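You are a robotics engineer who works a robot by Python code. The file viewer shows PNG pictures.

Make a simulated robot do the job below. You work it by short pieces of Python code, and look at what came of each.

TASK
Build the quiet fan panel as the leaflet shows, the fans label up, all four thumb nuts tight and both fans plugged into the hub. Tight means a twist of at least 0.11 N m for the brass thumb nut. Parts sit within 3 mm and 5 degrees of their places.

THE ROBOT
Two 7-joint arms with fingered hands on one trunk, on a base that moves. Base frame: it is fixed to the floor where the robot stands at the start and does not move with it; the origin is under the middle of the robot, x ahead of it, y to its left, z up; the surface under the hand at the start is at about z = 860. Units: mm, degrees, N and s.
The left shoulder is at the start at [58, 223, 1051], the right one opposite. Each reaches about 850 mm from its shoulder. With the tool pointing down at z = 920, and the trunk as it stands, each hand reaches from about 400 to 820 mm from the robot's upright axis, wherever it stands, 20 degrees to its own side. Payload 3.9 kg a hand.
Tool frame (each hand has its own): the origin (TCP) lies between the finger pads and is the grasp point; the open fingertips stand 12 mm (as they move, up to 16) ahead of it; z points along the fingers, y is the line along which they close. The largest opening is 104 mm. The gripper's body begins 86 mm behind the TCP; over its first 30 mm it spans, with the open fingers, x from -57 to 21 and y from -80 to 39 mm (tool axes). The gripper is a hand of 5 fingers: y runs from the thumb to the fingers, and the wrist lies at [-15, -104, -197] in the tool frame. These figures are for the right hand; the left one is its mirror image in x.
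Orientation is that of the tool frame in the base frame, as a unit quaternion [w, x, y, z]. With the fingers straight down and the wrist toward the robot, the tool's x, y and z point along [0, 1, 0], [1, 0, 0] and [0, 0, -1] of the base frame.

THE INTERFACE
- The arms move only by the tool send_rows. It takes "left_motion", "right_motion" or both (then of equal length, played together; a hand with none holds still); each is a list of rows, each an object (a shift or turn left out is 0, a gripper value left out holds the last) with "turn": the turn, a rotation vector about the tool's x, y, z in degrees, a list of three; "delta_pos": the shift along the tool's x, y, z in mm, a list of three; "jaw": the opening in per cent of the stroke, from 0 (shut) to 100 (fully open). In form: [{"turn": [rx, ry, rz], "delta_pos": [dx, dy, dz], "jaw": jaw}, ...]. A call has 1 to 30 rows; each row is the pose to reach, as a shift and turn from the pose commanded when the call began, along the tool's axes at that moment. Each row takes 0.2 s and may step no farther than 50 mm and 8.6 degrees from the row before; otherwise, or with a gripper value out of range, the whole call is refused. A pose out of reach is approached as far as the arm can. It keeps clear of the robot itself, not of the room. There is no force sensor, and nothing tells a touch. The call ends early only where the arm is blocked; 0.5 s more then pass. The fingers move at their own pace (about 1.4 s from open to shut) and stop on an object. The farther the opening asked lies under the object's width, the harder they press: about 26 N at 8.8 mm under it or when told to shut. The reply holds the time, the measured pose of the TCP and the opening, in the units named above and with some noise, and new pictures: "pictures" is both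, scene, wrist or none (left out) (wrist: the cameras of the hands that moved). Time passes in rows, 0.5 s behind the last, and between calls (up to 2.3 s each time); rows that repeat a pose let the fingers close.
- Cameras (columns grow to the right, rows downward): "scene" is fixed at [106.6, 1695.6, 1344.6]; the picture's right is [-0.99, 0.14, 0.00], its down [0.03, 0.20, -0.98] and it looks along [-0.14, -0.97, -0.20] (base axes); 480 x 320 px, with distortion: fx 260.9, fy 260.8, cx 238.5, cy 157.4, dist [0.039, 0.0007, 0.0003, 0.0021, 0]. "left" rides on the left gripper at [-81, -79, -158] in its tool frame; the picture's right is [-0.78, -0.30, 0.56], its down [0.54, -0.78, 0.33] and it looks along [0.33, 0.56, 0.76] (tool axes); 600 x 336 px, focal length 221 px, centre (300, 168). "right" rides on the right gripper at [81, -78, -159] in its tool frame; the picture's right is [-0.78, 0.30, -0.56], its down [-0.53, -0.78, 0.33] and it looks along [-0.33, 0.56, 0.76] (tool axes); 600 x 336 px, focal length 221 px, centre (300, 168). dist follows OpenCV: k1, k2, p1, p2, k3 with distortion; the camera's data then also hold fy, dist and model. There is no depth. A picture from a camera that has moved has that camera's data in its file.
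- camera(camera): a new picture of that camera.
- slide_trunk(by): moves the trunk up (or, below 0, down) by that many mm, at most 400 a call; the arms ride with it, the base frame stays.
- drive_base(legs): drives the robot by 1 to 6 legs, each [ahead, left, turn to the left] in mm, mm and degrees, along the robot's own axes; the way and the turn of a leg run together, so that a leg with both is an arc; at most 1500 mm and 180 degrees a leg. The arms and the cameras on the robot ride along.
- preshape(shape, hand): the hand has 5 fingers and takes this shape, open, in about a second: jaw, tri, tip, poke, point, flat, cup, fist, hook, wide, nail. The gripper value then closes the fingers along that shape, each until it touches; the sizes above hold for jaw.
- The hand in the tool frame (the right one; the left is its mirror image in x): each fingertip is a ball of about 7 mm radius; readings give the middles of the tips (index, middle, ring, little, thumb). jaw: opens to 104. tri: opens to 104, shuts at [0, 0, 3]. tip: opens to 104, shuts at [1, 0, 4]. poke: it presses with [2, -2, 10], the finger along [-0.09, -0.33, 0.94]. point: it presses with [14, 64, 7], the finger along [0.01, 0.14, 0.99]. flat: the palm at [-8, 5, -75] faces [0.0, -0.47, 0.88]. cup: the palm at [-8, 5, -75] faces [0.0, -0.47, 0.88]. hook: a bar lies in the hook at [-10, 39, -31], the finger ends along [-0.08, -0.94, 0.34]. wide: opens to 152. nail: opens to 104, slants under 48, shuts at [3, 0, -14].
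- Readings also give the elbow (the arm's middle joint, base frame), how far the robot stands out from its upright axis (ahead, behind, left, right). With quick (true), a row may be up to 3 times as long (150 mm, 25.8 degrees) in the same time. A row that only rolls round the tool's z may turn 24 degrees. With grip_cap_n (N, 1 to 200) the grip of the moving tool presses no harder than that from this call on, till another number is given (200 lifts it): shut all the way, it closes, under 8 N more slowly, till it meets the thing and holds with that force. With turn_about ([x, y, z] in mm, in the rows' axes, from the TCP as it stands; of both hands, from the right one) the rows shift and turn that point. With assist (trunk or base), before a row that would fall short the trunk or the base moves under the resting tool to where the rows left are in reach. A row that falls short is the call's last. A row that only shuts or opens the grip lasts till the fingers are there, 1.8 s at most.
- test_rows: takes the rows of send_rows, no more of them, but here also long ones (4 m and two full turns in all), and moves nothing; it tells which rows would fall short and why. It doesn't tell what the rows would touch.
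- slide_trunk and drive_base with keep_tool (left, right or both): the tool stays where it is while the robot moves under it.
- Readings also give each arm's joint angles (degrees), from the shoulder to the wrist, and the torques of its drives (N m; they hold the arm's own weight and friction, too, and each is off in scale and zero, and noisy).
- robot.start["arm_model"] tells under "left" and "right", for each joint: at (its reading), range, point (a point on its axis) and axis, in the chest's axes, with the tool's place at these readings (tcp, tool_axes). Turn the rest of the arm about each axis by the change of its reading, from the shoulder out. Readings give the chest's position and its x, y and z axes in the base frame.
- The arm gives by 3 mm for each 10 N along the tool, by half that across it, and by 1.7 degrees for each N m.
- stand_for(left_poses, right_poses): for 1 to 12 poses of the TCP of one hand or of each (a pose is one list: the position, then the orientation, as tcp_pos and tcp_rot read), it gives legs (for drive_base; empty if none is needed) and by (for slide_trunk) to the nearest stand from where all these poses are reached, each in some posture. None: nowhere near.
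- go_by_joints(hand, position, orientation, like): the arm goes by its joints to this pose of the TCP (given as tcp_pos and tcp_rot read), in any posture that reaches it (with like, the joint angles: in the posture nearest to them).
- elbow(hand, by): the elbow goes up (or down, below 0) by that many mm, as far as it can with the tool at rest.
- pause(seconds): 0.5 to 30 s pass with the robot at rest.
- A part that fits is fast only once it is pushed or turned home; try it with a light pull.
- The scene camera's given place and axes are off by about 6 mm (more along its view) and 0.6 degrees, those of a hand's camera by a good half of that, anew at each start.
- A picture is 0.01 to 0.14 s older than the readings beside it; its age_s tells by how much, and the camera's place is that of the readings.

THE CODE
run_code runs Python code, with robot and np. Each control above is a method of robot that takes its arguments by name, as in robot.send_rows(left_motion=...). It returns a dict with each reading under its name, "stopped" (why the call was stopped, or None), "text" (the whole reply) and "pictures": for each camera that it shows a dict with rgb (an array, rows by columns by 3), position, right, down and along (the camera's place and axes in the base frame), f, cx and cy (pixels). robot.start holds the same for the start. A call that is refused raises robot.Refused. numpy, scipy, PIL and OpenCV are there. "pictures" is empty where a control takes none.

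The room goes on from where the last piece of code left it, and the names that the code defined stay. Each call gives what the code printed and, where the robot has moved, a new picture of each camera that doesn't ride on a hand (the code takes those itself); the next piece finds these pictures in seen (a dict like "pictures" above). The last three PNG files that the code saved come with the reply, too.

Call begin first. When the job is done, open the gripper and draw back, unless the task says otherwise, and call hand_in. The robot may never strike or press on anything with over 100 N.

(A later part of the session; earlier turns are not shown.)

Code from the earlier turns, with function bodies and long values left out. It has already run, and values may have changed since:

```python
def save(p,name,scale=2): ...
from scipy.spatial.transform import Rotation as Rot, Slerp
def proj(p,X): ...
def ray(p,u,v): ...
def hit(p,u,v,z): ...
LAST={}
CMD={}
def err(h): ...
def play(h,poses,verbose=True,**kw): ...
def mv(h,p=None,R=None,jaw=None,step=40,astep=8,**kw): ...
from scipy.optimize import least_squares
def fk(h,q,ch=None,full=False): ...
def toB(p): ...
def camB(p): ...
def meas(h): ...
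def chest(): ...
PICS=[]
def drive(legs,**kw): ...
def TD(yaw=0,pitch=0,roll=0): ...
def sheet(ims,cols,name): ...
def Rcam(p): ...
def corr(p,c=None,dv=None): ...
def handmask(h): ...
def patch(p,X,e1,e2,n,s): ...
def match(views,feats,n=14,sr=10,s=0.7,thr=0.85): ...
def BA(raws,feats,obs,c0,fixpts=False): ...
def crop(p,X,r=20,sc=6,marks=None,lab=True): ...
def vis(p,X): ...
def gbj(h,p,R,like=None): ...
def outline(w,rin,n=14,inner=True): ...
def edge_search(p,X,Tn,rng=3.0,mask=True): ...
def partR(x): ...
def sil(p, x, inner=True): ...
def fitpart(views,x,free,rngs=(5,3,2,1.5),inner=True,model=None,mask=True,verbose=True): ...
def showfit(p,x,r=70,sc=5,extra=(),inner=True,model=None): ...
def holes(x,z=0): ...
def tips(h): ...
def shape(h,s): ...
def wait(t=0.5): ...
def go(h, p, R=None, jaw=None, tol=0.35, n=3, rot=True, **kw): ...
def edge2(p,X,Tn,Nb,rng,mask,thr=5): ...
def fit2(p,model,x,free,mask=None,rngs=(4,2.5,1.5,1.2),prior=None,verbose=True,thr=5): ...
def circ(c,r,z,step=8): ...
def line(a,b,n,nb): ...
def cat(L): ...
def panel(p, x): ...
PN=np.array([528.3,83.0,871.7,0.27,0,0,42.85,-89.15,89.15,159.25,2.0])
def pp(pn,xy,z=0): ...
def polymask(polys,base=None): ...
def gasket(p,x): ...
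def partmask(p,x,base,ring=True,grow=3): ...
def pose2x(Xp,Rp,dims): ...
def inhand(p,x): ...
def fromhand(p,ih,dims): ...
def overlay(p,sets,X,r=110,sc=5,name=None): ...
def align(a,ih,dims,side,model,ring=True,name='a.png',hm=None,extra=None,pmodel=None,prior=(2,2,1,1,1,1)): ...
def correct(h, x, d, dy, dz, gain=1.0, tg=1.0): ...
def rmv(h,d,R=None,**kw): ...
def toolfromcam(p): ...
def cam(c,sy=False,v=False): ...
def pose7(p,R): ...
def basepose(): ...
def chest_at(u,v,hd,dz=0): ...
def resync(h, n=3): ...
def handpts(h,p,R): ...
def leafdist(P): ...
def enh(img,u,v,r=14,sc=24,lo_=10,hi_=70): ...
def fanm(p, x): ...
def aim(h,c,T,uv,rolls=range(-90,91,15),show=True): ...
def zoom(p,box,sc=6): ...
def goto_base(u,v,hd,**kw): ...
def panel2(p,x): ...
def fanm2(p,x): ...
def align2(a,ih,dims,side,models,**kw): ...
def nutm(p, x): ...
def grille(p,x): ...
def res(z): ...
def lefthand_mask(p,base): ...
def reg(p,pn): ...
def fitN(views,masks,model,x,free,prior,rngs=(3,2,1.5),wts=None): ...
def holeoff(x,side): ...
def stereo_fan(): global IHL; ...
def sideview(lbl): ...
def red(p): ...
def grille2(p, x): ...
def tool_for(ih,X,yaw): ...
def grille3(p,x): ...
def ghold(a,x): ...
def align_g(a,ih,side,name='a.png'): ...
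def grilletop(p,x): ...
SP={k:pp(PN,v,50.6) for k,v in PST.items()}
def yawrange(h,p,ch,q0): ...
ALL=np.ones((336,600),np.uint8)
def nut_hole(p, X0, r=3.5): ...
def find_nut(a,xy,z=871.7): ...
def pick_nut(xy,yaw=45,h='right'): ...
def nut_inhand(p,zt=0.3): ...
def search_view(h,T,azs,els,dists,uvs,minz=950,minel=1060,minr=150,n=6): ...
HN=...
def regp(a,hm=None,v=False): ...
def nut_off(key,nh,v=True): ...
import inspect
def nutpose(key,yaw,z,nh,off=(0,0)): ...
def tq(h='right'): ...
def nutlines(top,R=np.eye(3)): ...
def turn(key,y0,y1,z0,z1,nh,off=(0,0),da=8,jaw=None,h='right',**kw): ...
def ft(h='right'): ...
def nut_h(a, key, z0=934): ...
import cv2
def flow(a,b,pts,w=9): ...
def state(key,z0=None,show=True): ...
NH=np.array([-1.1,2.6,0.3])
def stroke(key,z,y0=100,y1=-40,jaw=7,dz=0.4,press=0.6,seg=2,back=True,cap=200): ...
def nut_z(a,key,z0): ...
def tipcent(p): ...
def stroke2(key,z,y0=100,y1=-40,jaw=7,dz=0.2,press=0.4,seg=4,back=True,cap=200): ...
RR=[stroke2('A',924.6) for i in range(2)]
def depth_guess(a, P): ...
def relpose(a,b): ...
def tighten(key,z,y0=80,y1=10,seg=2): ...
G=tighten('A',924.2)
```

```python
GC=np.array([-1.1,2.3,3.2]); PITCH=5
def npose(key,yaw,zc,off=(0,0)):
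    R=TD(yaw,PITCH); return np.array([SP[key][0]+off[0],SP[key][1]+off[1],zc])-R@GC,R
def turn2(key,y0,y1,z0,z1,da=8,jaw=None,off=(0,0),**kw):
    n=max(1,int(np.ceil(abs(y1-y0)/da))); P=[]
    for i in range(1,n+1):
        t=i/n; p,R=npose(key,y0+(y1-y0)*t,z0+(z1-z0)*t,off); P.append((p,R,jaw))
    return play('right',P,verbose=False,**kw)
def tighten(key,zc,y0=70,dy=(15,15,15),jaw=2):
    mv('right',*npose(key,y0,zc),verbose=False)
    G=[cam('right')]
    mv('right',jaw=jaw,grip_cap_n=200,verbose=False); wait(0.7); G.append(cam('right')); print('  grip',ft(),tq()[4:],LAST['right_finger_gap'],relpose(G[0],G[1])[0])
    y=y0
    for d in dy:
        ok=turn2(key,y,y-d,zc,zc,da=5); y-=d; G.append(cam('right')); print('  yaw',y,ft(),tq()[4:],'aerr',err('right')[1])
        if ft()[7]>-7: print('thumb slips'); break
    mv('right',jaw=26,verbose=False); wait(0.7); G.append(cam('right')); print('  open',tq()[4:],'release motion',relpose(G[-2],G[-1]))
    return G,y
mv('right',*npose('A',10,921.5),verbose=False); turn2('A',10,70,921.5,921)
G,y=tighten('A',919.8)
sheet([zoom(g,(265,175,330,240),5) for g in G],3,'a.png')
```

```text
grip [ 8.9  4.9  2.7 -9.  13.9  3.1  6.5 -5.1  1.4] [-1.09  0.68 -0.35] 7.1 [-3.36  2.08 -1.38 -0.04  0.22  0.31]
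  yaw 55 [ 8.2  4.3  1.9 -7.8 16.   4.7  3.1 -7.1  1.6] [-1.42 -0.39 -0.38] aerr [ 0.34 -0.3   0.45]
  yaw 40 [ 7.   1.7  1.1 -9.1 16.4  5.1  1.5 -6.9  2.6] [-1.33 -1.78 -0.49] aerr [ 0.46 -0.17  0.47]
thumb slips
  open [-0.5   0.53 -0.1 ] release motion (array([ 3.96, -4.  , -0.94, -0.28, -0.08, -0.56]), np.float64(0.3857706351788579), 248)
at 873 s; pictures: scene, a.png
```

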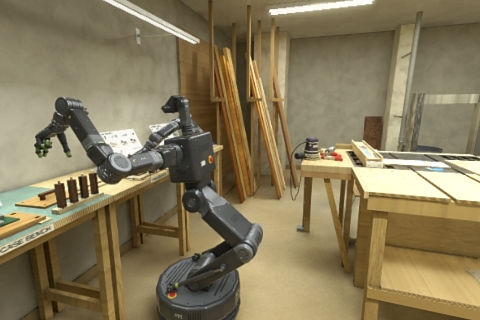

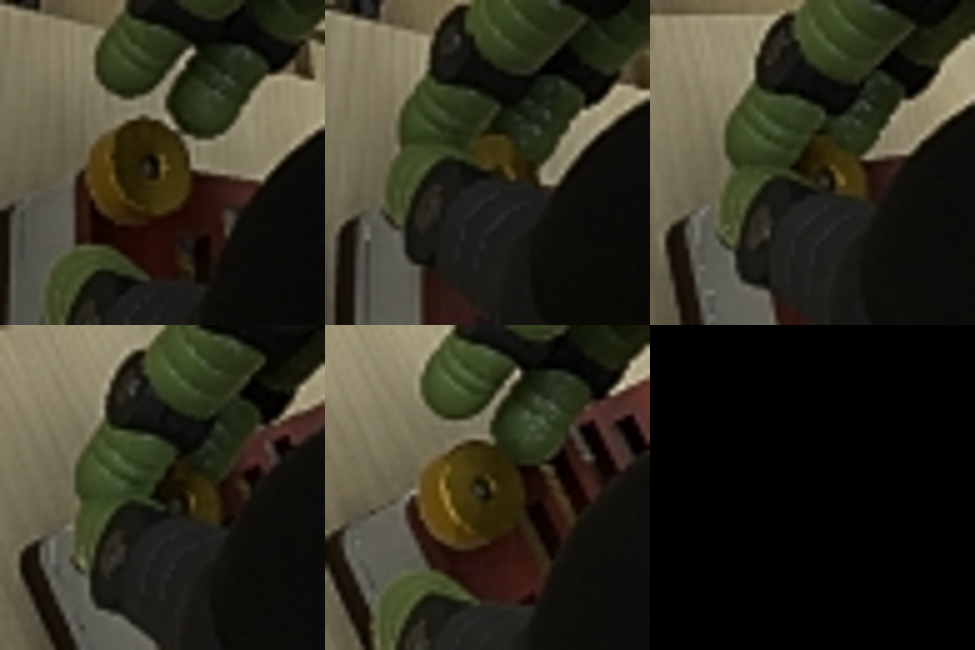

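```python
a=state('A')
def wrench(dt,q,c):
    p,R,pts,axs=fk('right',q,full=True)
    J=np.array([np.r_[np.cross(ax,(p+R@c-pt)/1000),ax] for pt,ax in zip(pts,axs)])  # 7x6
    w=1/np.array([0.5,0.5,0.35,0.3,0.12,0.12,0.04])
    lam=np.diag([0,0,0,1/0.1,1/0.1,0.])
    W=np.linalg.lstsq(np.r_[J*w[:,None],lam],np.r_[dt*w,np.zeros(6)],rcond=None)[0]
    return np.r_[R.T@W[:3],R.T@W[3:]]   # what the hand exerts, tool axes
def probe(key,zc,jaw,y0=100,dy=12,n=8,off=(0,0)):
    mv('right',*npose(key,y0,zc,off),verbose=False)
    if jaw is not None: mv('right',jaw=jaw,grip_cap_n=200,verbose=False); wait(0.5)
    D=[]; y=y0
    for i in range(n):
        turn2(key,y,y-dy,zc,zc,da=6,off=off); y-=dy; D.append(dict(y=y,tq=tq(),q=LAST['right_joint angles'],ft=ft(),pic=cam('right')))
        if jaw is not None and (ft()[7]>-7.5): print('thumb slips'); break
    if jaw is not None: mv('right',jaw=26,verbose=False); wait(0.5)
    turn2(key,y,y0,zc+1,zc+1,off=off)
    return D
def compare(B,D):
    M=[]
    for b,d in zip(B,D):
        W=wrench(d['tq']-b['tq'],d['q'],GC); x,med,_=relpose(b['pic'],d['pic']); R=TD(d['y'],PITCH)
        print(d['y'],'W',W,'shift',R.T@x[:3],'turn',R.T@x[3:],'med %.2f'%med,'ft',d['ft'][[0,1,3,4,6,7]]); M.append(W[5])
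    print('mean twist %.3f'%np.mean(M[1:]))
GC=np.array([-0.3,2.3,3.2])
turn2('A',40,100,921,921)
B=probe('A',920.2,None); D=probe('A',920.2,7); compare(B,D)
sheet([zoom(d['pic'],(265,175,330,240),4) for d in D],4,'a.png')
```

```text
pic 297 cmdz 922.8 tool-cmd [-1.22 -0.49  0.34] ih [-2.05  4.35] uv 297.07 208.09 nut-stud [  0.76  -0.08 -11.08] axis-h 924.3 miss 0.0 ft [  8.4  21.3   3.5  -8.8  20.6   4.   -0.4 -20.6   2.5]
thumb slips
88 W [-10.05  -6.69  -2.4   -0.03   0.05  -0.21] shift [4.12 0.12 0.38] turn [-0.29  0.37 -0.4 ] med 0.32 ft [ 7.9  9.6 -8.3 13.6  9.5  0.2]
numpy/_core/fromnumeric.py:3860: RuntimeWarning: Mean of empty slice.
  return _methods._mean(a, axis=axis, dtype=dtype,
numpy/_core/_methods.py:144: RuntimeWarning: invalid value encountered in scalar divide
  ret = ret.dtype.type(ret / rcount)
mean twist nan
at 892 s; pictures: scene, a.png
```

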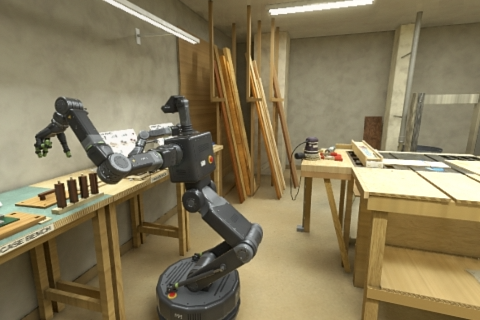

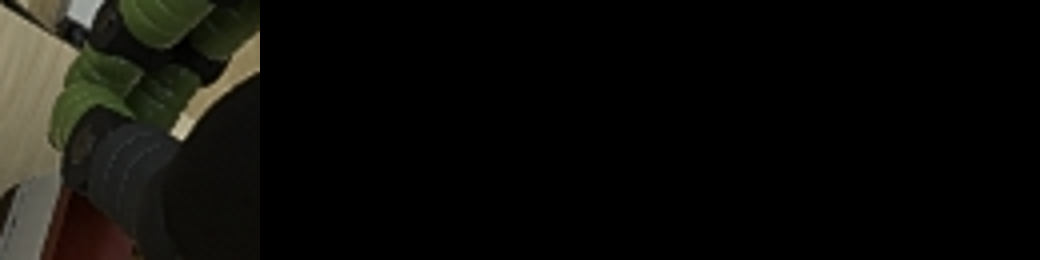

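```python
for b in B:
    q=regp(b['pic']); tp,tR=q['tool']; pc,Rc=npose('A',b['y'],920.2)
    print(b['y'],'tool-cmd',tp-pc,'stud in tool',tR.T@(np.array([*SP['A'][:2],920.2])-tp),'nutz %.2f'%nut_z(q,'A',923.6))
a=state('A')
sheet([zoom(PICS[213],(150,60,360,310),3),zoom(B[-1]['pic'],(150,60,360,310),3)],2,'a.png')
sheet([zoom(D[0]['pic'],(240,150,360,270),5),zoom(B[0]['pic'],(240,150,360,270),5)],2,'b.png')
```

```text
88 tool-cmd [ 0.5  -0.84  3.26] stud in tool [0.26 2.83 6.53] nutz 923.83
76 tool-cmd [ 0.28 -0.39  2.52] stud in tool [0.08 2.4  5.73] nutz 923.90
64 tool-cmd [-1.36 -0.65  0.28] stud in tool [-1.24  3.45  3.58] nutz 923.84
52 tool-cmd [-1.36 -1.12  1.37] stud in tool [-0.65  3.88  4.73] nutz 924.06
40 tool-cmd [-1.55 -0.03  1.32] stud in tool [-1.26  3.38  4.63] nutz 924.10
28 tool-cmd [-2.46 -0.79  2.05] stud in tool [-0.74  4.61  5.5 ] nutz 923.96
16 tool-cmd [-1.72 -0.9  -0.08] stud in tool [0.11 4.19 3.3 ] nutz 923.11
4 tool-cmd [-1.8  -0.88  0.6 ] stud in tool [0.45 4.08 3.98] nutz 923.06
pic 307 cmdz 924.2 tool-cmd [-1.02 -1.26  2.7 ] ih [-0.02  2.3 ] uv 294.55 209.04 nut-stud [-1.25 -1.55 -7.52] axis-h 924.6 miss 0.4 ft [  9.4  19.5   3.7  -8.6  20.7   4.7   0.6 -22.2   3. ]
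at 892 s; pictures: a.png, b.png
```

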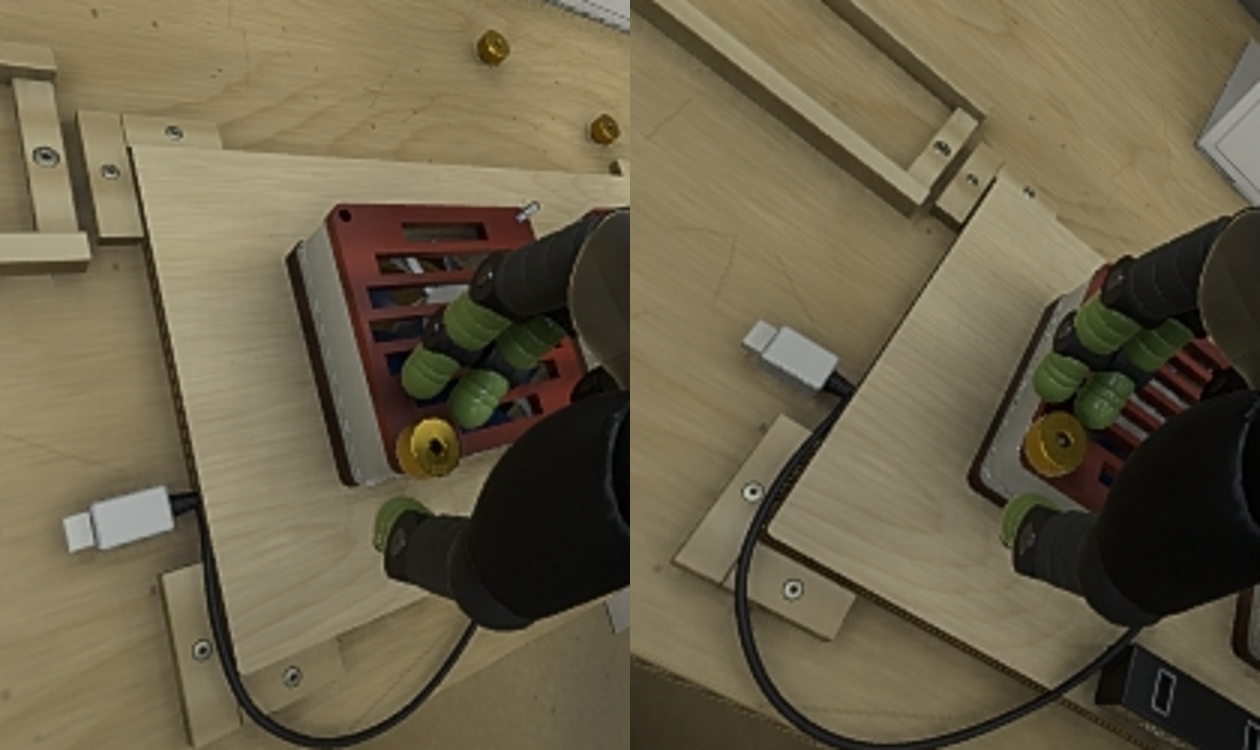

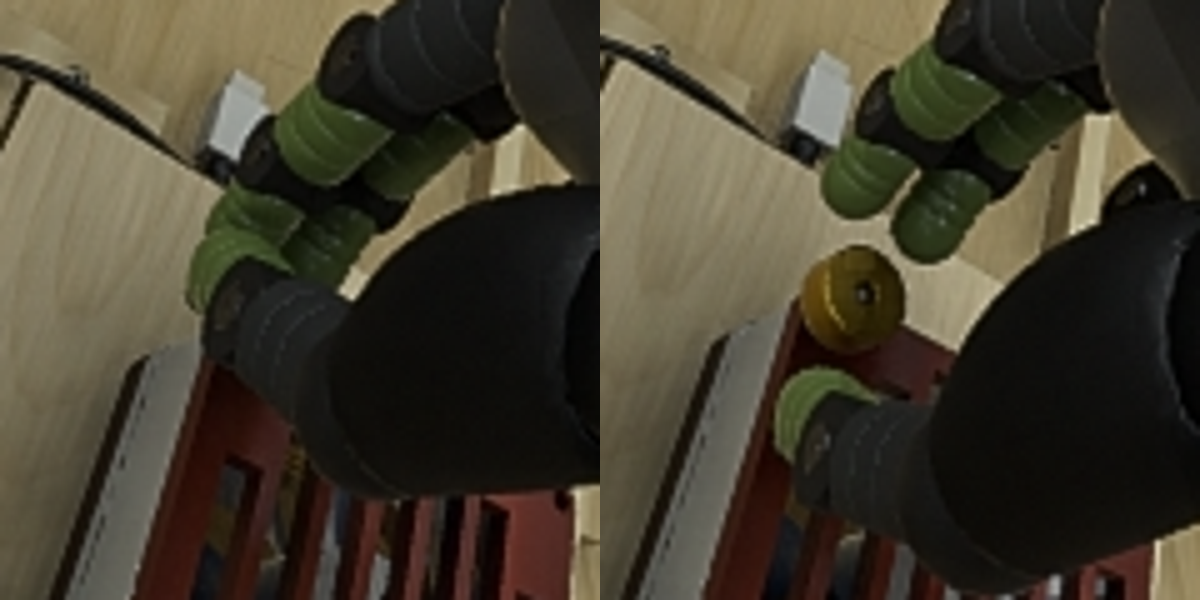

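```python
def nut_cmd(a,X0,ztop):
    # where the nut's top centre is in command coordinates
    def m(p,x):
        R=partR(x); c=R.T@(p['position']-x[:3])
        X,T,N=circ((0,0),x[6],0,10); v=((c[:2]-X[:,:2])*N[:,:2]).sum(1)>0
        X=X.copy(); X[v,2]=-x[8]; return X@R.T+x[:3],T@R.T,0*N
    tp,tR=a['tool']; pc,Rc=CMD['right']
    X1=tp+tR@Rc.T@(np.array([X0[0],X0[1],ztop])-pc)
    x=fit2(a,m,[*X1,0,0,0,8.9,2,7.5],[0,1],mask=ALL,rngs=(3.5,2.5,1.5,1.2),prior=[3,3],verbose=False)
    c=pc+Rc@tR.T@(a['position']-tp); X=pc+Rc@tR.T@(x[:3]-tp); d=X-c
    return c+d*(ztop-c[2])/d[2]
OFF={k:np.zeros(2) for k in 'ABCD'}
def center(key,ztop):
    a=cam('right'); X=nut_cmd(a,SP[key][:2]+OFF[key],ztop); return X[:2]-SP[key][:2]
OFF['A']=np.array([1.2,0.5]); GC=np.array([-0.8,2.3,3.2])
mv('right',*npose('A',100,925,OFF['A']),verbose=False); turn2('A',100,20,925,925,off=OFF['A'])
os_=[]
for y0,y1 in ((20,10),(10,-20),(-20,-50),(-50,10)):
    turn2('A',y0,y1,922,921.5,off=OFF['A']); o=center('A',923.5); os_.append(o); print(y1,o,err('right')[0])
OFF['A']=np.mean(os_,0); print(OFF)
B=probe('A',920.8,None,y0=10,dy=12,n=6,off=OFF['A']); D=probe('A',920.8,7,y0=10,dy=12,n=6,off=OFF['A']); compare(B,D)
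sheet([zoom(d['pic'],(265,175,330,240),4) for d in D],3,'a.png')
```

```text
10 [1.64 0.91] [-0.28 -2.24  2.01]
-20 [1.42 0.47] [-0.97 -1.29  1.71]
-50 [ 2.49 -0.78] [-1.38 -1.26  0.21]
10 [1.57 1.76] [ 1.06 -2.28  0.51]
{'A': array([1.78, 0.59]), 'B': array([0., 0.]), 'C': array([0., 0.]), 'D': array([0., 0.])}
-2 W [-3.1  -1.87  0.53 -0.01  0.   -0.11] shift [-0.45  0.05 -0.22] turn [-0.17  0.26  0.17] med 0.06 ft [  8.6  10.1  -8.8  13.3  -0.1 -13.6]
-14 W [-2.45 -0.92 -0.89 -0.02 -0.05  0.14] shift [ 0.38 -0.49  0.19] turn [ 0.06  0.14 -0.09] med 0.12 ft [  8.6   9.8  -8.4  13.   -1.  -13. ]
-26 W [ 0.68  0.73  2.3   0.06 -0.1   0.07] shift [ 0.06 -0.02  0.04] turn [ 0.07  0.16 -0.09] med 0.26 ft [  9.1   9.1  -8.2  12.4  -1.1 -14.3]
-38 W [-2.45 -1.16  0.04 -0.07  0.02  0.12] shift [0.84 0.49 0.46] turn [0.15 0.22 0.16] med 0.11 ft [  8.4   8.3  -9.5  13.1   1.4 -13.5]
-50 W [-3.08  0.5   0.71  0.02 -0.01  0.06] shift [0.7  0.36 0.11] turn [-0.18 -0.03 -0.12] med 0.24 ft [  8.    8.4  -9.5  13.1  -1.2 -13.4]
-62 W [-2.22  1.01  2.03  0.01  0.09 -0.05] shift [ 0.98  0.76 -0.15] turn [-0.22  0.09 -0.28] med 0.36 ft [  9.    8.3  -8.5  14.1  -0.2 -14.2]
mean twist 0.066
at 922 s; pictures: scene, a.png
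```

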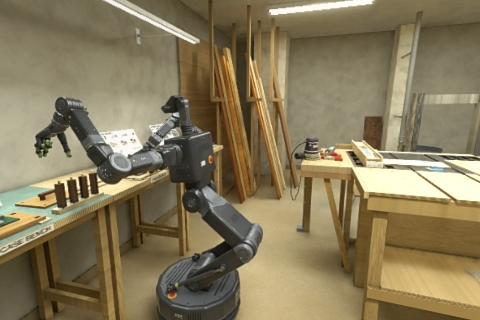

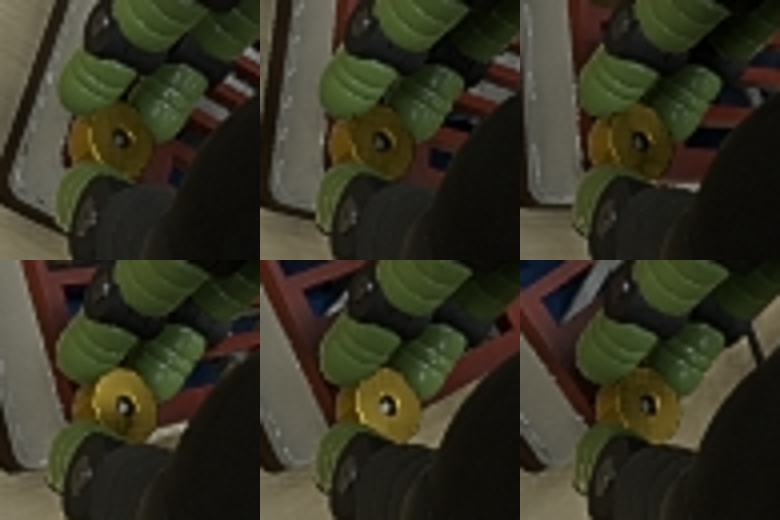

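```python
ims=[]
for j in (3,0):
    print('jaw',j); D=probe('A',920.5,j,y0=10,dy=12,n=6,off=OFF['A']); compare(B,D); ims+=[zoom(d['pic'],(265,175,330,240),4) for d in D]
    if len(D)<6: break
sheet(ims,6,'a.png'); a=regp(cam('right')); print(nut_z(a,'A',923.5))
```

```text
jaw 3
-2 W [ 0.75  3.17 -1.29 -0.02  0.02  0.07] shift [-0.96  0.11 -0.04] turn [-0.02 -0.04  0.06] med 0.12 ft [ 10.9  10.  -10.3  10.6  -1.9 -12.2]
-14 W [-1.66  2.67 -1.94 -0.04 -0.04  0.06] shift [ 1.06 -0.64  0.05] turn [ 0.23 -0.02 -0.39] med 0.05 ft [  9.2   8.8 -10.8  11.9   0.  -12.4]
-26 W [-0.56  3.17  0.62  0.08 -0.07  0.07] shift [0.64 0.54 0.14] turn [-0.08  0.4  -0.2 ] med 0.14 ft [  9.7   8.9  -7.9  11.6  -2.3 -11.8]
-38 W [-1.57  1.62  0.03 -0.02 -0.04  0.3 ] shift [0.74 0.26 0.38] turn [ 0.38  0.02 -0.15] med 0.08 ft [  8.8   9.   -7.9  13.7  -4.2 -11.4]
-50 W [ 0.76  1.5  -2.76 -0.03  0.03  0.06] shift [-0.39  0.63 -0.38] turn [-0.01 -0.2  -0.16] med 0.31 ft [  8.7  10.2  -7.3  14.   -2.  -12.7]
-62 W [ 1.25  1.64 -1.37 -0.03  0.04  0.04] shift [ 0.01  0.94 -0.22] turn [ 0.01  0.08 -0.54] med 0.32 ft [  8.4  10.1  -7.5  12.   -1.1 -12.5]
mean twist 0.107
jaw 0
thumb slips
STOPPED stopped in row 1 (right hand): the arm was blocked; the commanded pose is now the measured one | time_s: 945.2
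left_tcp_pos: [703.0, 533.3, 1130.1]
left_tcp_rot: [0.002, 0.797, 0.604, 0.0]
left_finger_gap: 103.0
left_shape: tri
left_fingertips: [[-8.0, 56.9, 4.0], [8.5, 58.8, 4.2], [25.7, -7.4, -54.7], [35.9, -8.1, -61.2], [-0.6, -59.0, 2.1]]
left_joint angles: [101.8, 89.5, -44.6, 96.5, 85.3, -103.8, 13.3]
left_joint torques: [5.64, -1.56, 5.43, -0.82, -0.13, 0.55, -0.01]
left_elbow: [437.9,
right t 945.2 pos [453.07 196.82 931.  ] err [-32.95   4.77   7.51] aerr [-0.53  0.46  1.13] gap 23.9 q [129.0, 18.0, -110.4, 128.6, 72.0, -85.7, 123.1]
-2 W [-0.79  0.74  0.1  -0.09 -0.    0.05] shift [-0.02 -1.38  0.76] turn [0.3  0.09 0.07] med 0.16 ft [ 10.6   8.7  -7.8  11.6  -2.  -12.5]
-14 W [ 1.44 15.66  2.32 -0.02  0.01  0.05] shift [-0.78 -0.61  1.69] turn [ 0.08 -0.23  0.1 ] med 0.53 ft [  8.2  -4.1 -11.3  -3.9   0.7  -2.7]
mean twist 0.051
923.1553329783069
at 947 s; pictures: scene, a.png
```

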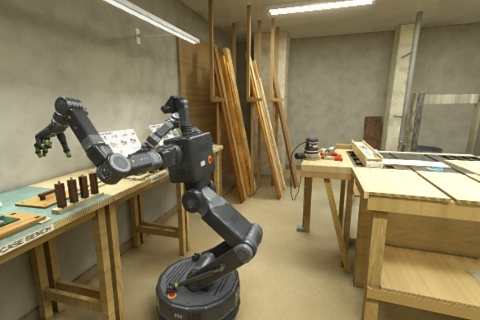

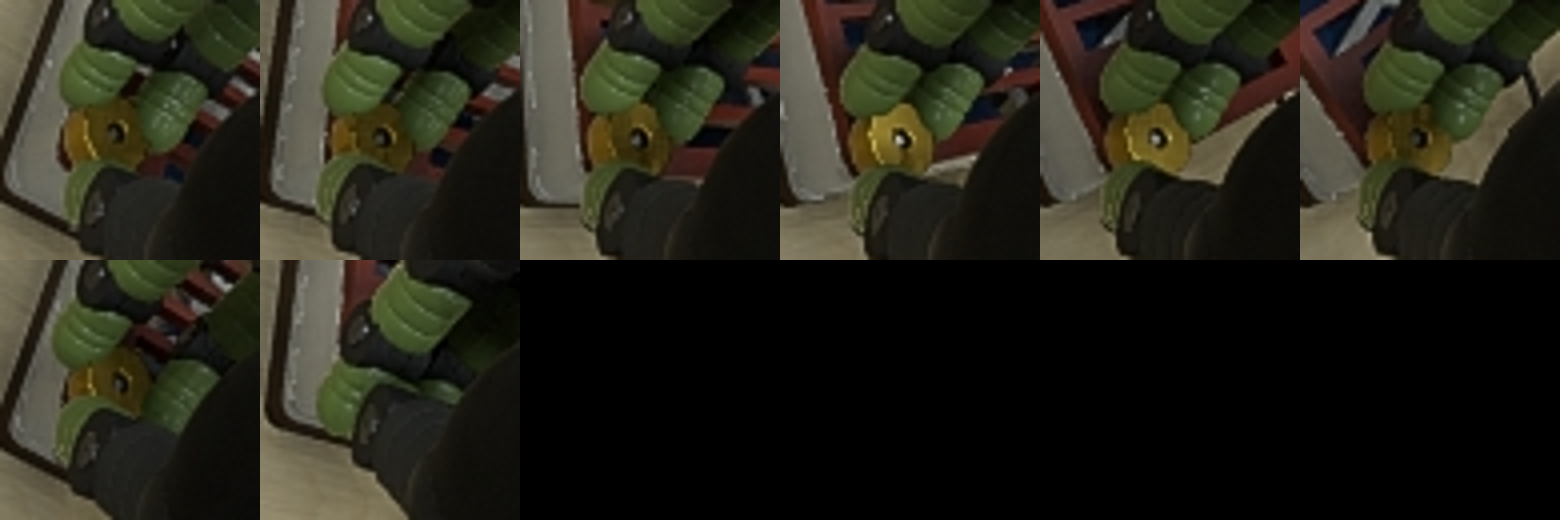

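```python
print(LAST['text'][:1500])
a=cam('right',v=True); save(a,'a.png'); q=regp(a,v=True); print(nut_z(q,'A',923.5)); crop(q,SP['A'],60,7,[SP['A']]).save('b.png')
```

```text
taken
pic 333 tool [492.51 190.35 924.55] -cmd [ 6.86 -0.64  0.06] [ 0.21 -0.15 -0.2 ]
fit [527.66  81.86 872.25   0.27   0.     0.    42.85 -89.15  89.15 159.25   2.  ] n 63 med 0.065 sd [0.14 0.06 0.45 0.05]
923.0940464058593
at 947 s; pictures: a.png, b.png
```

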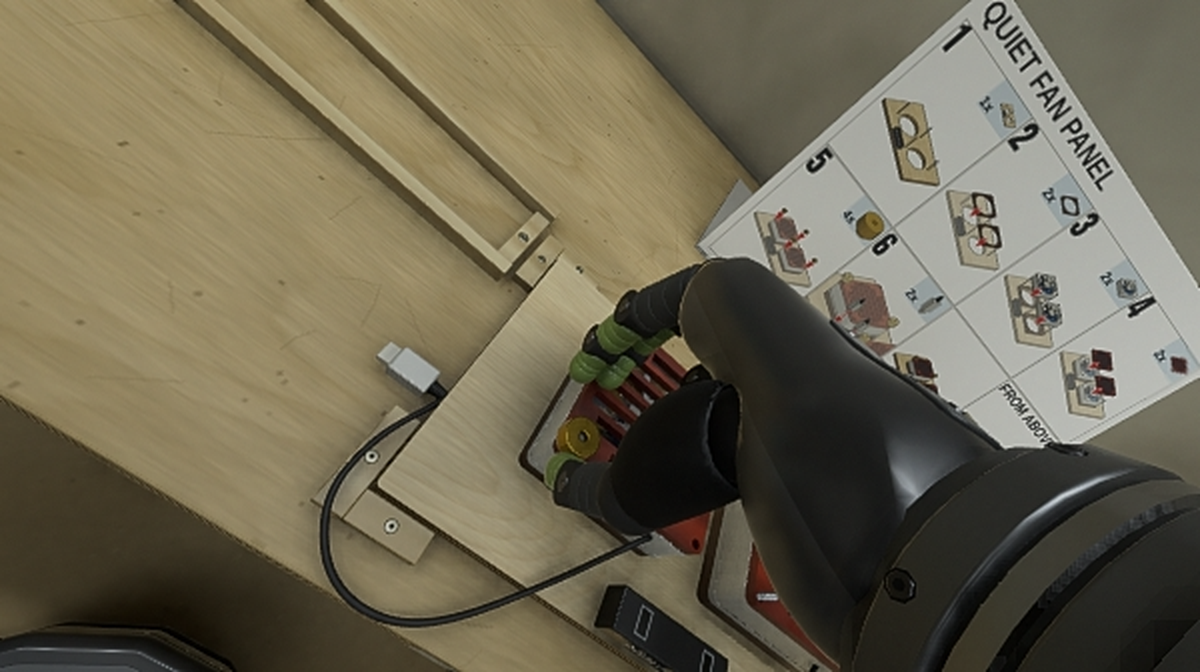

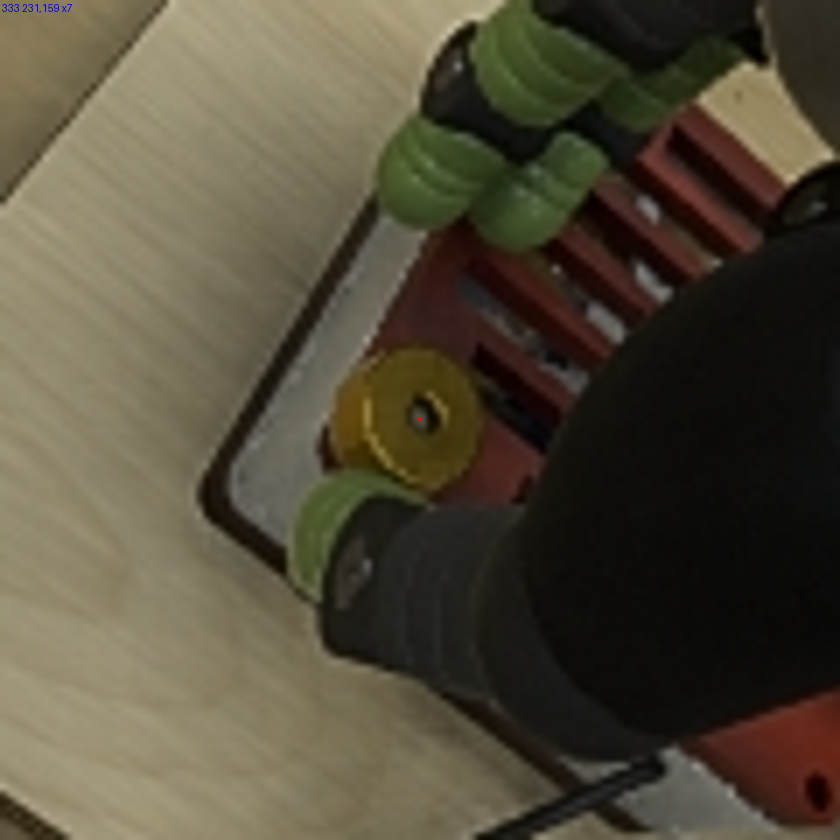

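```python
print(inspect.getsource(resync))
resync('right',4); rmv('right',[-3,0,12],step=5); resync('right',4)
mv('right',*npose('A',10,932,OFF['A']),jaw=26); mv('right',*npose('A',10,922,OFF['A']),step=4)
os_=[]
for y0,y1 in ((10,-10),(-10,-30),(-30,10)):
    turn2('A',y0,y1,922,922,off=OFF['A']); o=center('A',923.5); os_.append(o); print(y1,o,err('right')[0])
```

```text
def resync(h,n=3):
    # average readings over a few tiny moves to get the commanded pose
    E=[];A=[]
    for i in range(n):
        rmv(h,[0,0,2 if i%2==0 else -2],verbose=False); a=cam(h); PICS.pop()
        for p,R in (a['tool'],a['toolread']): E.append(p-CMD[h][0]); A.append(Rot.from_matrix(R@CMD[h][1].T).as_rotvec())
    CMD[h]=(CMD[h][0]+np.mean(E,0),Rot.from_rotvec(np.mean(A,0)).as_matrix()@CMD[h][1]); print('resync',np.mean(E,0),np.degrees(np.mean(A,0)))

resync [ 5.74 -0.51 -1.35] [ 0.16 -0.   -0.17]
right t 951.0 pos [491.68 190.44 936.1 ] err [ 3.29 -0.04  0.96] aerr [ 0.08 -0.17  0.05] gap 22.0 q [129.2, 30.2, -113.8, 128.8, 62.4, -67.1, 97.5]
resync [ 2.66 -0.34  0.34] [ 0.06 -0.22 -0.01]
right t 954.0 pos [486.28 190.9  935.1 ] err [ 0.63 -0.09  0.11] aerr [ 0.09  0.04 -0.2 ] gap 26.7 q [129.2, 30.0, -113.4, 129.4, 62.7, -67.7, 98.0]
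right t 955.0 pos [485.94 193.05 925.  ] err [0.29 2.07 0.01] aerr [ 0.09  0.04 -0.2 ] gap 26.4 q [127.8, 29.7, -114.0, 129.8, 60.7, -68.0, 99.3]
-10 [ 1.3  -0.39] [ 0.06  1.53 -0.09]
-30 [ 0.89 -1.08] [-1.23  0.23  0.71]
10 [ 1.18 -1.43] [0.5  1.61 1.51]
at 959 s; pictures: scene
```

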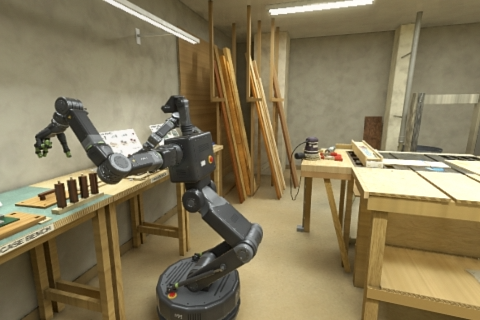

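```python
def trim(key,yaws=(-40,-20,0,-30),zc=924,y=None):
    E=[]
    for y1 in yaws:
        turn2(key,y,y1,zc,zc,off=OFF[key]); y=y1; a=cam('right'); q=regp(a)
        E.append(np.r_[q['tool'][0]-CMD['right'][0],a['tool'][0]-CMD['right'][0],a['toolread'][0]-CMD['right'][0],Rot.from_matrix(q['tool'][1]@CMD['right'][1].T).as_rotvec(degrees=True)]); print(y,E[-1])
    E=np.mean(E,0); print('mean',E); return E,y
E,y=trim('A',y=10)
```

```text
-40 [-1.74  2.79  0.64  0.22  2.67  0.07 -0.69  0.81  0.41  0.35  0.01  0.05]
-20 [-2.04  1.87  0.79 -0.1   2.7   0.86 -0.13 -0.16  0.41  0.16 -0.24  0.04]
0 [-1.72  1.09  0.   -0.38  0.57 -0.26 -0.12  0.14  0.81  0.19  0.07 -0.1 ]
-30 [-1.97  2.74  0.88 -1.33  2.91 -0.11 -0.47  0.47  0.11 -0.16 -0.06 -0.1 ]
mean [-1.87  2.12  0.58 -0.4   2.21  0.14 -0.35  0.31  0.44  0.14 -0.05 -0.03]
at 964 s; pictures: scene
```

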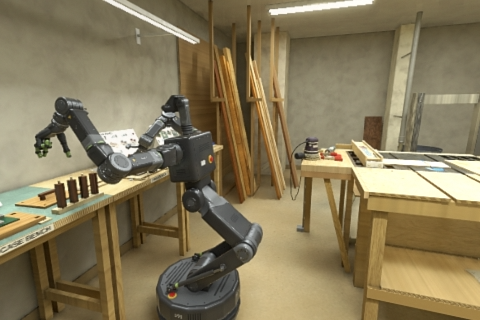

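```python
CMD['right']=(CMD['right'][0]+[-0.4,2.0,0.5],CMD['right'][1]); OFF['A']=np.array([1.0,0.3])
def splayed():
    f=ft(); return f[1]<3 or f[4]<3 or f[7]>-7.5
def release(jaw=26):
    if splayed():
        print('splayed',ft(),'- lifting first'); rmv('right',[0,0,14],step=4,verbose=False); mv('right',jaw=jaw,verbose=False); wait(0.5); return False
    mv('right',jaw=jaw,verbose=False); wait(0.5); return True
def probe(key,zc,jaw,y0=10,dy=10,n=5,pics=True):
    off=OFF[key]; mv('right',*npose(key,y0,zc,off),verbose=False)
    if jaw is not None: mv('right',jaw=7,grip_cap_n=200,verbose=False)
    D=[]; y=y0
    for i in range(n):
        turn2(key,y,y-dy,zc,zc,da=5,off=off,jaw=jaw); y-=dy; D.append(dict(y=y,tq=tq(),q=LAST['right_joint angles'],ft=ft(),pic=cam('right') if pics else None))
        if jaw is not None and splayed(): break
    up=0 if jaw is None or release() else 14
    turn2(key,y,y0,zc+1+up,zc+1+up,off=off)
    return D
turn2('A',y,10,924,922,off=OFF['A']); print(center('A',923.4))
BS=[];DS=[]
for k in range(2):
    B=probe('A',920.9,None); D=probe('A',920.9,2.5); compare(B,D); BS.append(B); DS.append(D)
    if len(D)<5: break
sheet([zoom(d['pic'],(265,175,330,240),4) for D in DS for d in D],5,'a.png')
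```

```text
[ 1.03 -0.1 ]
splayed [ 7.4  6.3  2.4 -7.8  8.1  3.2 10.   1.9 -2.2] - lifting first
0 W [-0.04  0.52  0.38  0.06  0.03 -0.1 ] shift [-0.01  0.27  0.25] turn [-0.2   0.17 -0.23] med 0.07 ft [  9.2  11.2  -9.8  11.   -2.4 -12.4]
-10 W [-1.96  0.27 -0.14 -0.01  0.06 -0.07] shift [ 0.91 -0.38 -0.1 ] turn [-0.19  0.19 -0.19] med 0.12 ft [  9.1   9.4  -9.8  11.    0.5 -12.8]
-20 W [ 0.2   0.16  2.38 -0.01 -0.04  0.13] shift [ 0.39  0.5  -0.2 ] turn [ 0.16 -0.09 -0.36] med 0.06 ft [  9.1   9.7  -8.3  12.2  -1.5 -11.8]
-30 W [-2.64 -0.54 -0.75  0.02  0.02  0.03] shift [-0.05 -0.22  0.06] turn [ 0.26 -0.11 -0.31] med 0.11 ft [  7.2   9.3  -8.3  12.2  -3.3 -12.5]
-40 W [-3.7  -6.51 -2.16 -0.01 -0.05  0.2 ] shift [1.27 3.79 1.45] turn [-0.38  0.32  0.01] med 0.23 ft [ 7.4  6.3 -7.8  8.1 10.   1.9]
mean twist 0.073
0 W [-0.08  0.52 -0.33 -0.03 -0.01  0.15] shift [-0.85  0.38 -0.16] turn [-0.13 -0.11  0.14] med 0.06 ft [  8.8  11.1 -10.1   9.6  -1.4 -12.1]
-10 W [ 2.65  2.24  0.03 -0.01  0.01  0.03] shift [-1.37  0.24 -0.24] turn [-0.13 -0.3  -0.02] med 0.06 ft [ 10.8  10.4  -9.   10.   -2.8 -12.5]
-20 W [-1.49 -0.32 -1.57 -0.    0.02  0.08] shift [ 0.18 -0.1  -0.38] turn [-0.02 -0.35 -0.37] med 0.07 ft [  9.5   9.9  -9.2  11.2   0.1 -13.9]
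-30 W [-2.05  1.41  0.6  -0.04  0.01  0.05] shift [ 0.23 -0.3   0.  ] turn [-0.2   0.   -0.48] med 0.12 ft [  8.9   9.   -9.2  11.2  -1.6 -12.7]
-40 W [ 0.19  1.41  0.1  -0.   -0.06  0.29] shift [-0.56  0.47 -0.4 ] turn [-0.21 -0.04 -0.29] med 0.15 ft [  8.9   9.   -6.5  12.7  -1.6 -12.7]
mean twist 0.111
at 1001 s; pictures: scene, a.png
```

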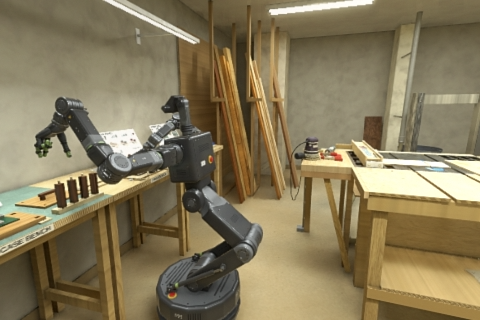

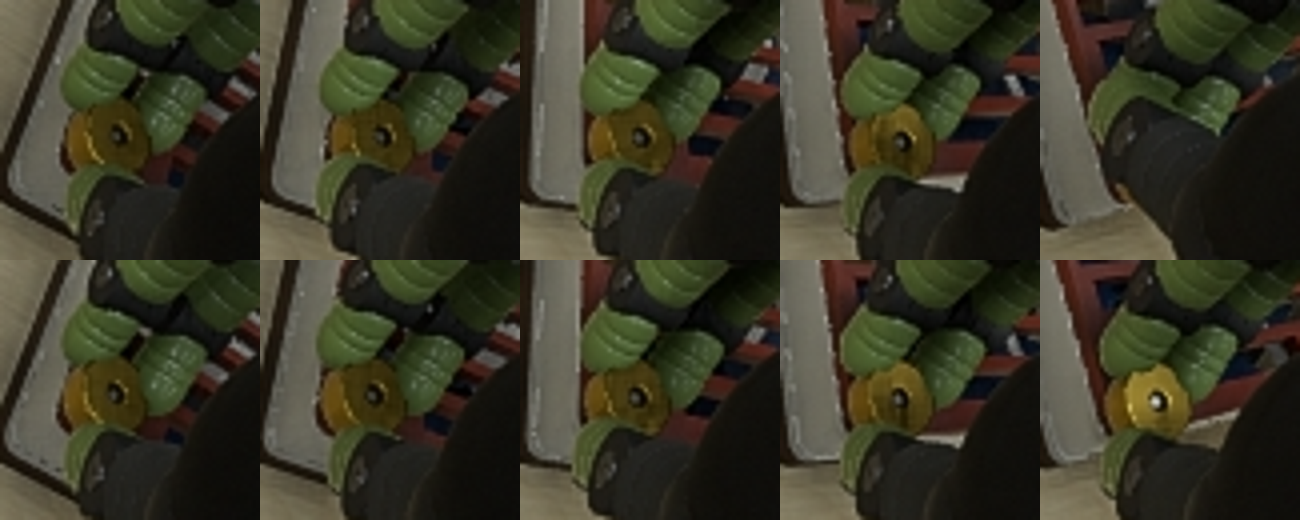

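```python
PITCH=10
def compare(B,D,v=True):
    M=[]
    for b,d in zip(B,D):
        W=wrench(d['tq']-b['tq'],d['q'],GC); x,med,_=relpose(b['pic'],d['pic']); R=TD(d['y'],PITCH)
        if v: print(d['y'],'W',W,'shift',R.T@x[:3],'turn',R.T@x[3:],'ft',d['ft'])
        M.append([W[5],x[5]/1.7])
    print('twist by torque, by lag',np.mean(M[1:],0) if len(M)>1 else M); return M
mv('right',*npose('A',0,922,OFF['A']),verbose=False); print(center('A',923.4),err('right'))
B=probe('A',920.0,None,y0=0,n=5); 
for b in B: print(regp(b['pic'])['tool'][0]-npose('A',b['y'],920.0,OFF['A'])[0])
D=probe('A',920.0,1,y0=0,n=5); compare(B,D)
sheet([zoom(d['pic'],(265,175,330,240),4) for d in B+D],5,'a.png')
```

```text
[0.37 1.77] (array([ 1.37, -2.44,  1.95]), array([ 0.24, -0.09,  0.01]))
[-0.55 -2.01 -0.25]
[-1.03 -0.59 -0.24]
[-0.61  0.02  1.22]
[-0.22 -0.69  0.28]
[-0.75 -0.85  0.5 ]
-10 W [ 0.75  1.95 -0.12  0.04 -0.05  0.11] shift [-0.07 -0.82 -0.61] turn [ 0.05 -0.05 -0.14] ft [  8.3  11.8   3.7  -9.1  11.3   2.2  -2.9 -10.7   2.3]
-20 W [ 1.79  0.58 -2.   -0.02 -0.09  0.19] shift [-0.69  0.25 -0.6 ] turn [-0.03 -0.02 -0.26] ft [  6.7  12.4   2.9  -9.1  11.3   2.2  -4.5 -11.3   0.9]
-30 W [-0.6   3.33  0.24 -0.04  0.    0.12] shift [-0.08 -0.59  0.14] turn [ 0.04  0.06 -0.43] ft [  6.4  11.    3.8  -8.9  11.6   2.8  -3.  -11.    1.9]
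-40 W [ 0.08  5.18  0.04  0.03 -0.09  0.16] shift [-0.01 -1.09 -0.72] turn [ 0.3   0.2  -0.12] ft [  6.4  11.    3.8  -8.9  11.6   2.8  -3.  -11.    1.9]
-50 W [ 1.54  3.16  2.24 -0.02 -0.    0.2 ] shift [ 0.2  -0.71 -0.63] turn [ 0.22  0.29 -0.21] ft [  6.4  11.    3.8  -8.2  11.9   3.   -1.6 -12.    1.8]
twist by torque, by lag [0.17 0.16]
at 1019 s; pictures: scene, a.png
```

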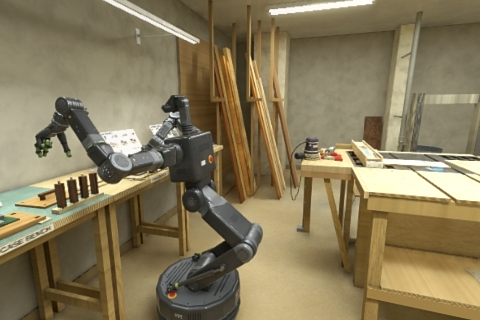

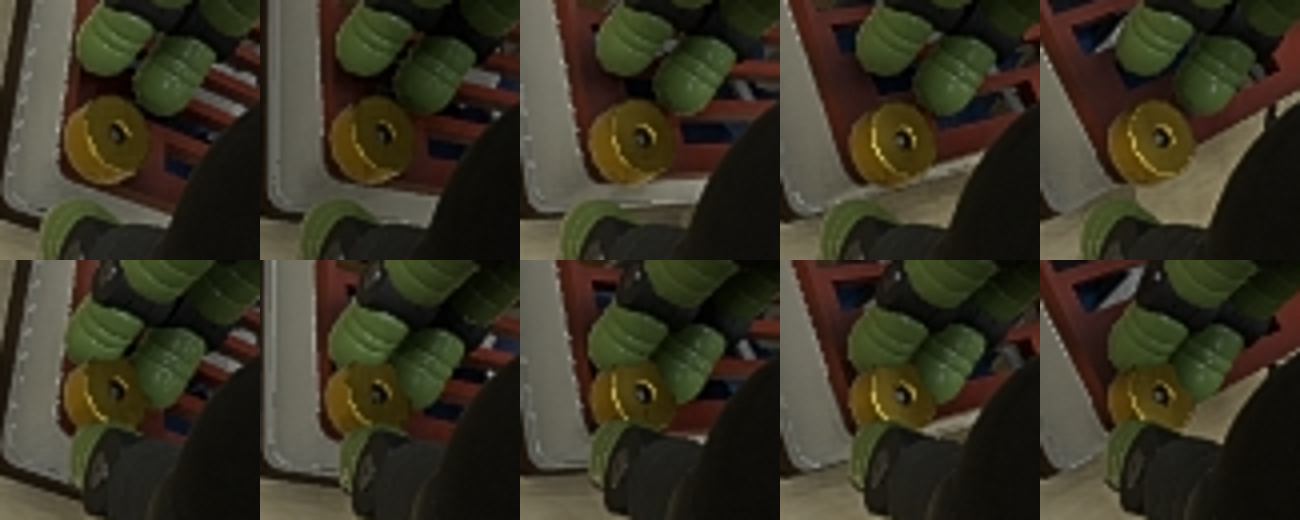

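```python
D=probe('A',920.0,0,y0=0,n=5); compare(B,D)
a=regp(cam('right')); print(nut_z(a,'A',923.4))
rmv('right',[0,0,25],step=8)
sheet([zoom(d['pic'],(265,175,330,240),4) for d in D],5,'a.png'); a=cam('right'); save(a,'b.png')
```

```text
-10 W [-0.45  2.73 -1.    0.04 -0.01  0.07] shift [ 0.54 -1.2  -0.28] turn [ 0.15  0.1  -0.19] ft [ 10.2  10.9   3.3  -9.8  11.4   3.6  -1.2 -10.5   2.6]
-20 W [ 0.87  2.42 -0.78 -0.02 -0.01  0.12] shift [-0.6   0.07  0.08] turn [ 0.18  0.08 -0.05] ft [  9.6  10.4   3.5  -9.4  10.9   2.7  -3.5 -11.3   2. ]
-30 W [ 2.38  5.05 -0.18 -0.02 -0.01  0.03] shift [-1.5  -1.02  0.37] turn [ 0.1   0.04 -0.31] ft [10.6  9.4  3.  -9.4 10.9  2.7 -3.7 -9.7  2.2]
-40 W [ 3.11  5.67 -0.92  0.07 -0.14  0.16] shift [-0.95 -1.79 -0.43] turn [ 0.33 -0.13 -0.52] ft [ 10.6   9.4   3.  -10.   10.8   2.4  -4.  -10.1   0.2]
-50 W [ 4.72  5.26  0.92 -0.01 -0.05  0.3 ] shift [-1.5  -1.59 -1.16] turn [ 0.44 -0.13 -0.4 ] ft [  9.1  10.8   4.1 -10.   10.1   2.6  -1.4 -11.5   1.7]
twist by torque, by lag [0.15 0.18]
923.4207186400683
right t 1030.8 pos [486.67 188.65 949.  ] err [ 1.95 -2.5   0.25] aerr [ 0.03  0.2  -0.17] gap 27.5 q [131.7, 25.7, -112.8, 131.1, 62.2, -77.1, 111.1]
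at 1031 s; pictures: scene, a.png, b.png
```

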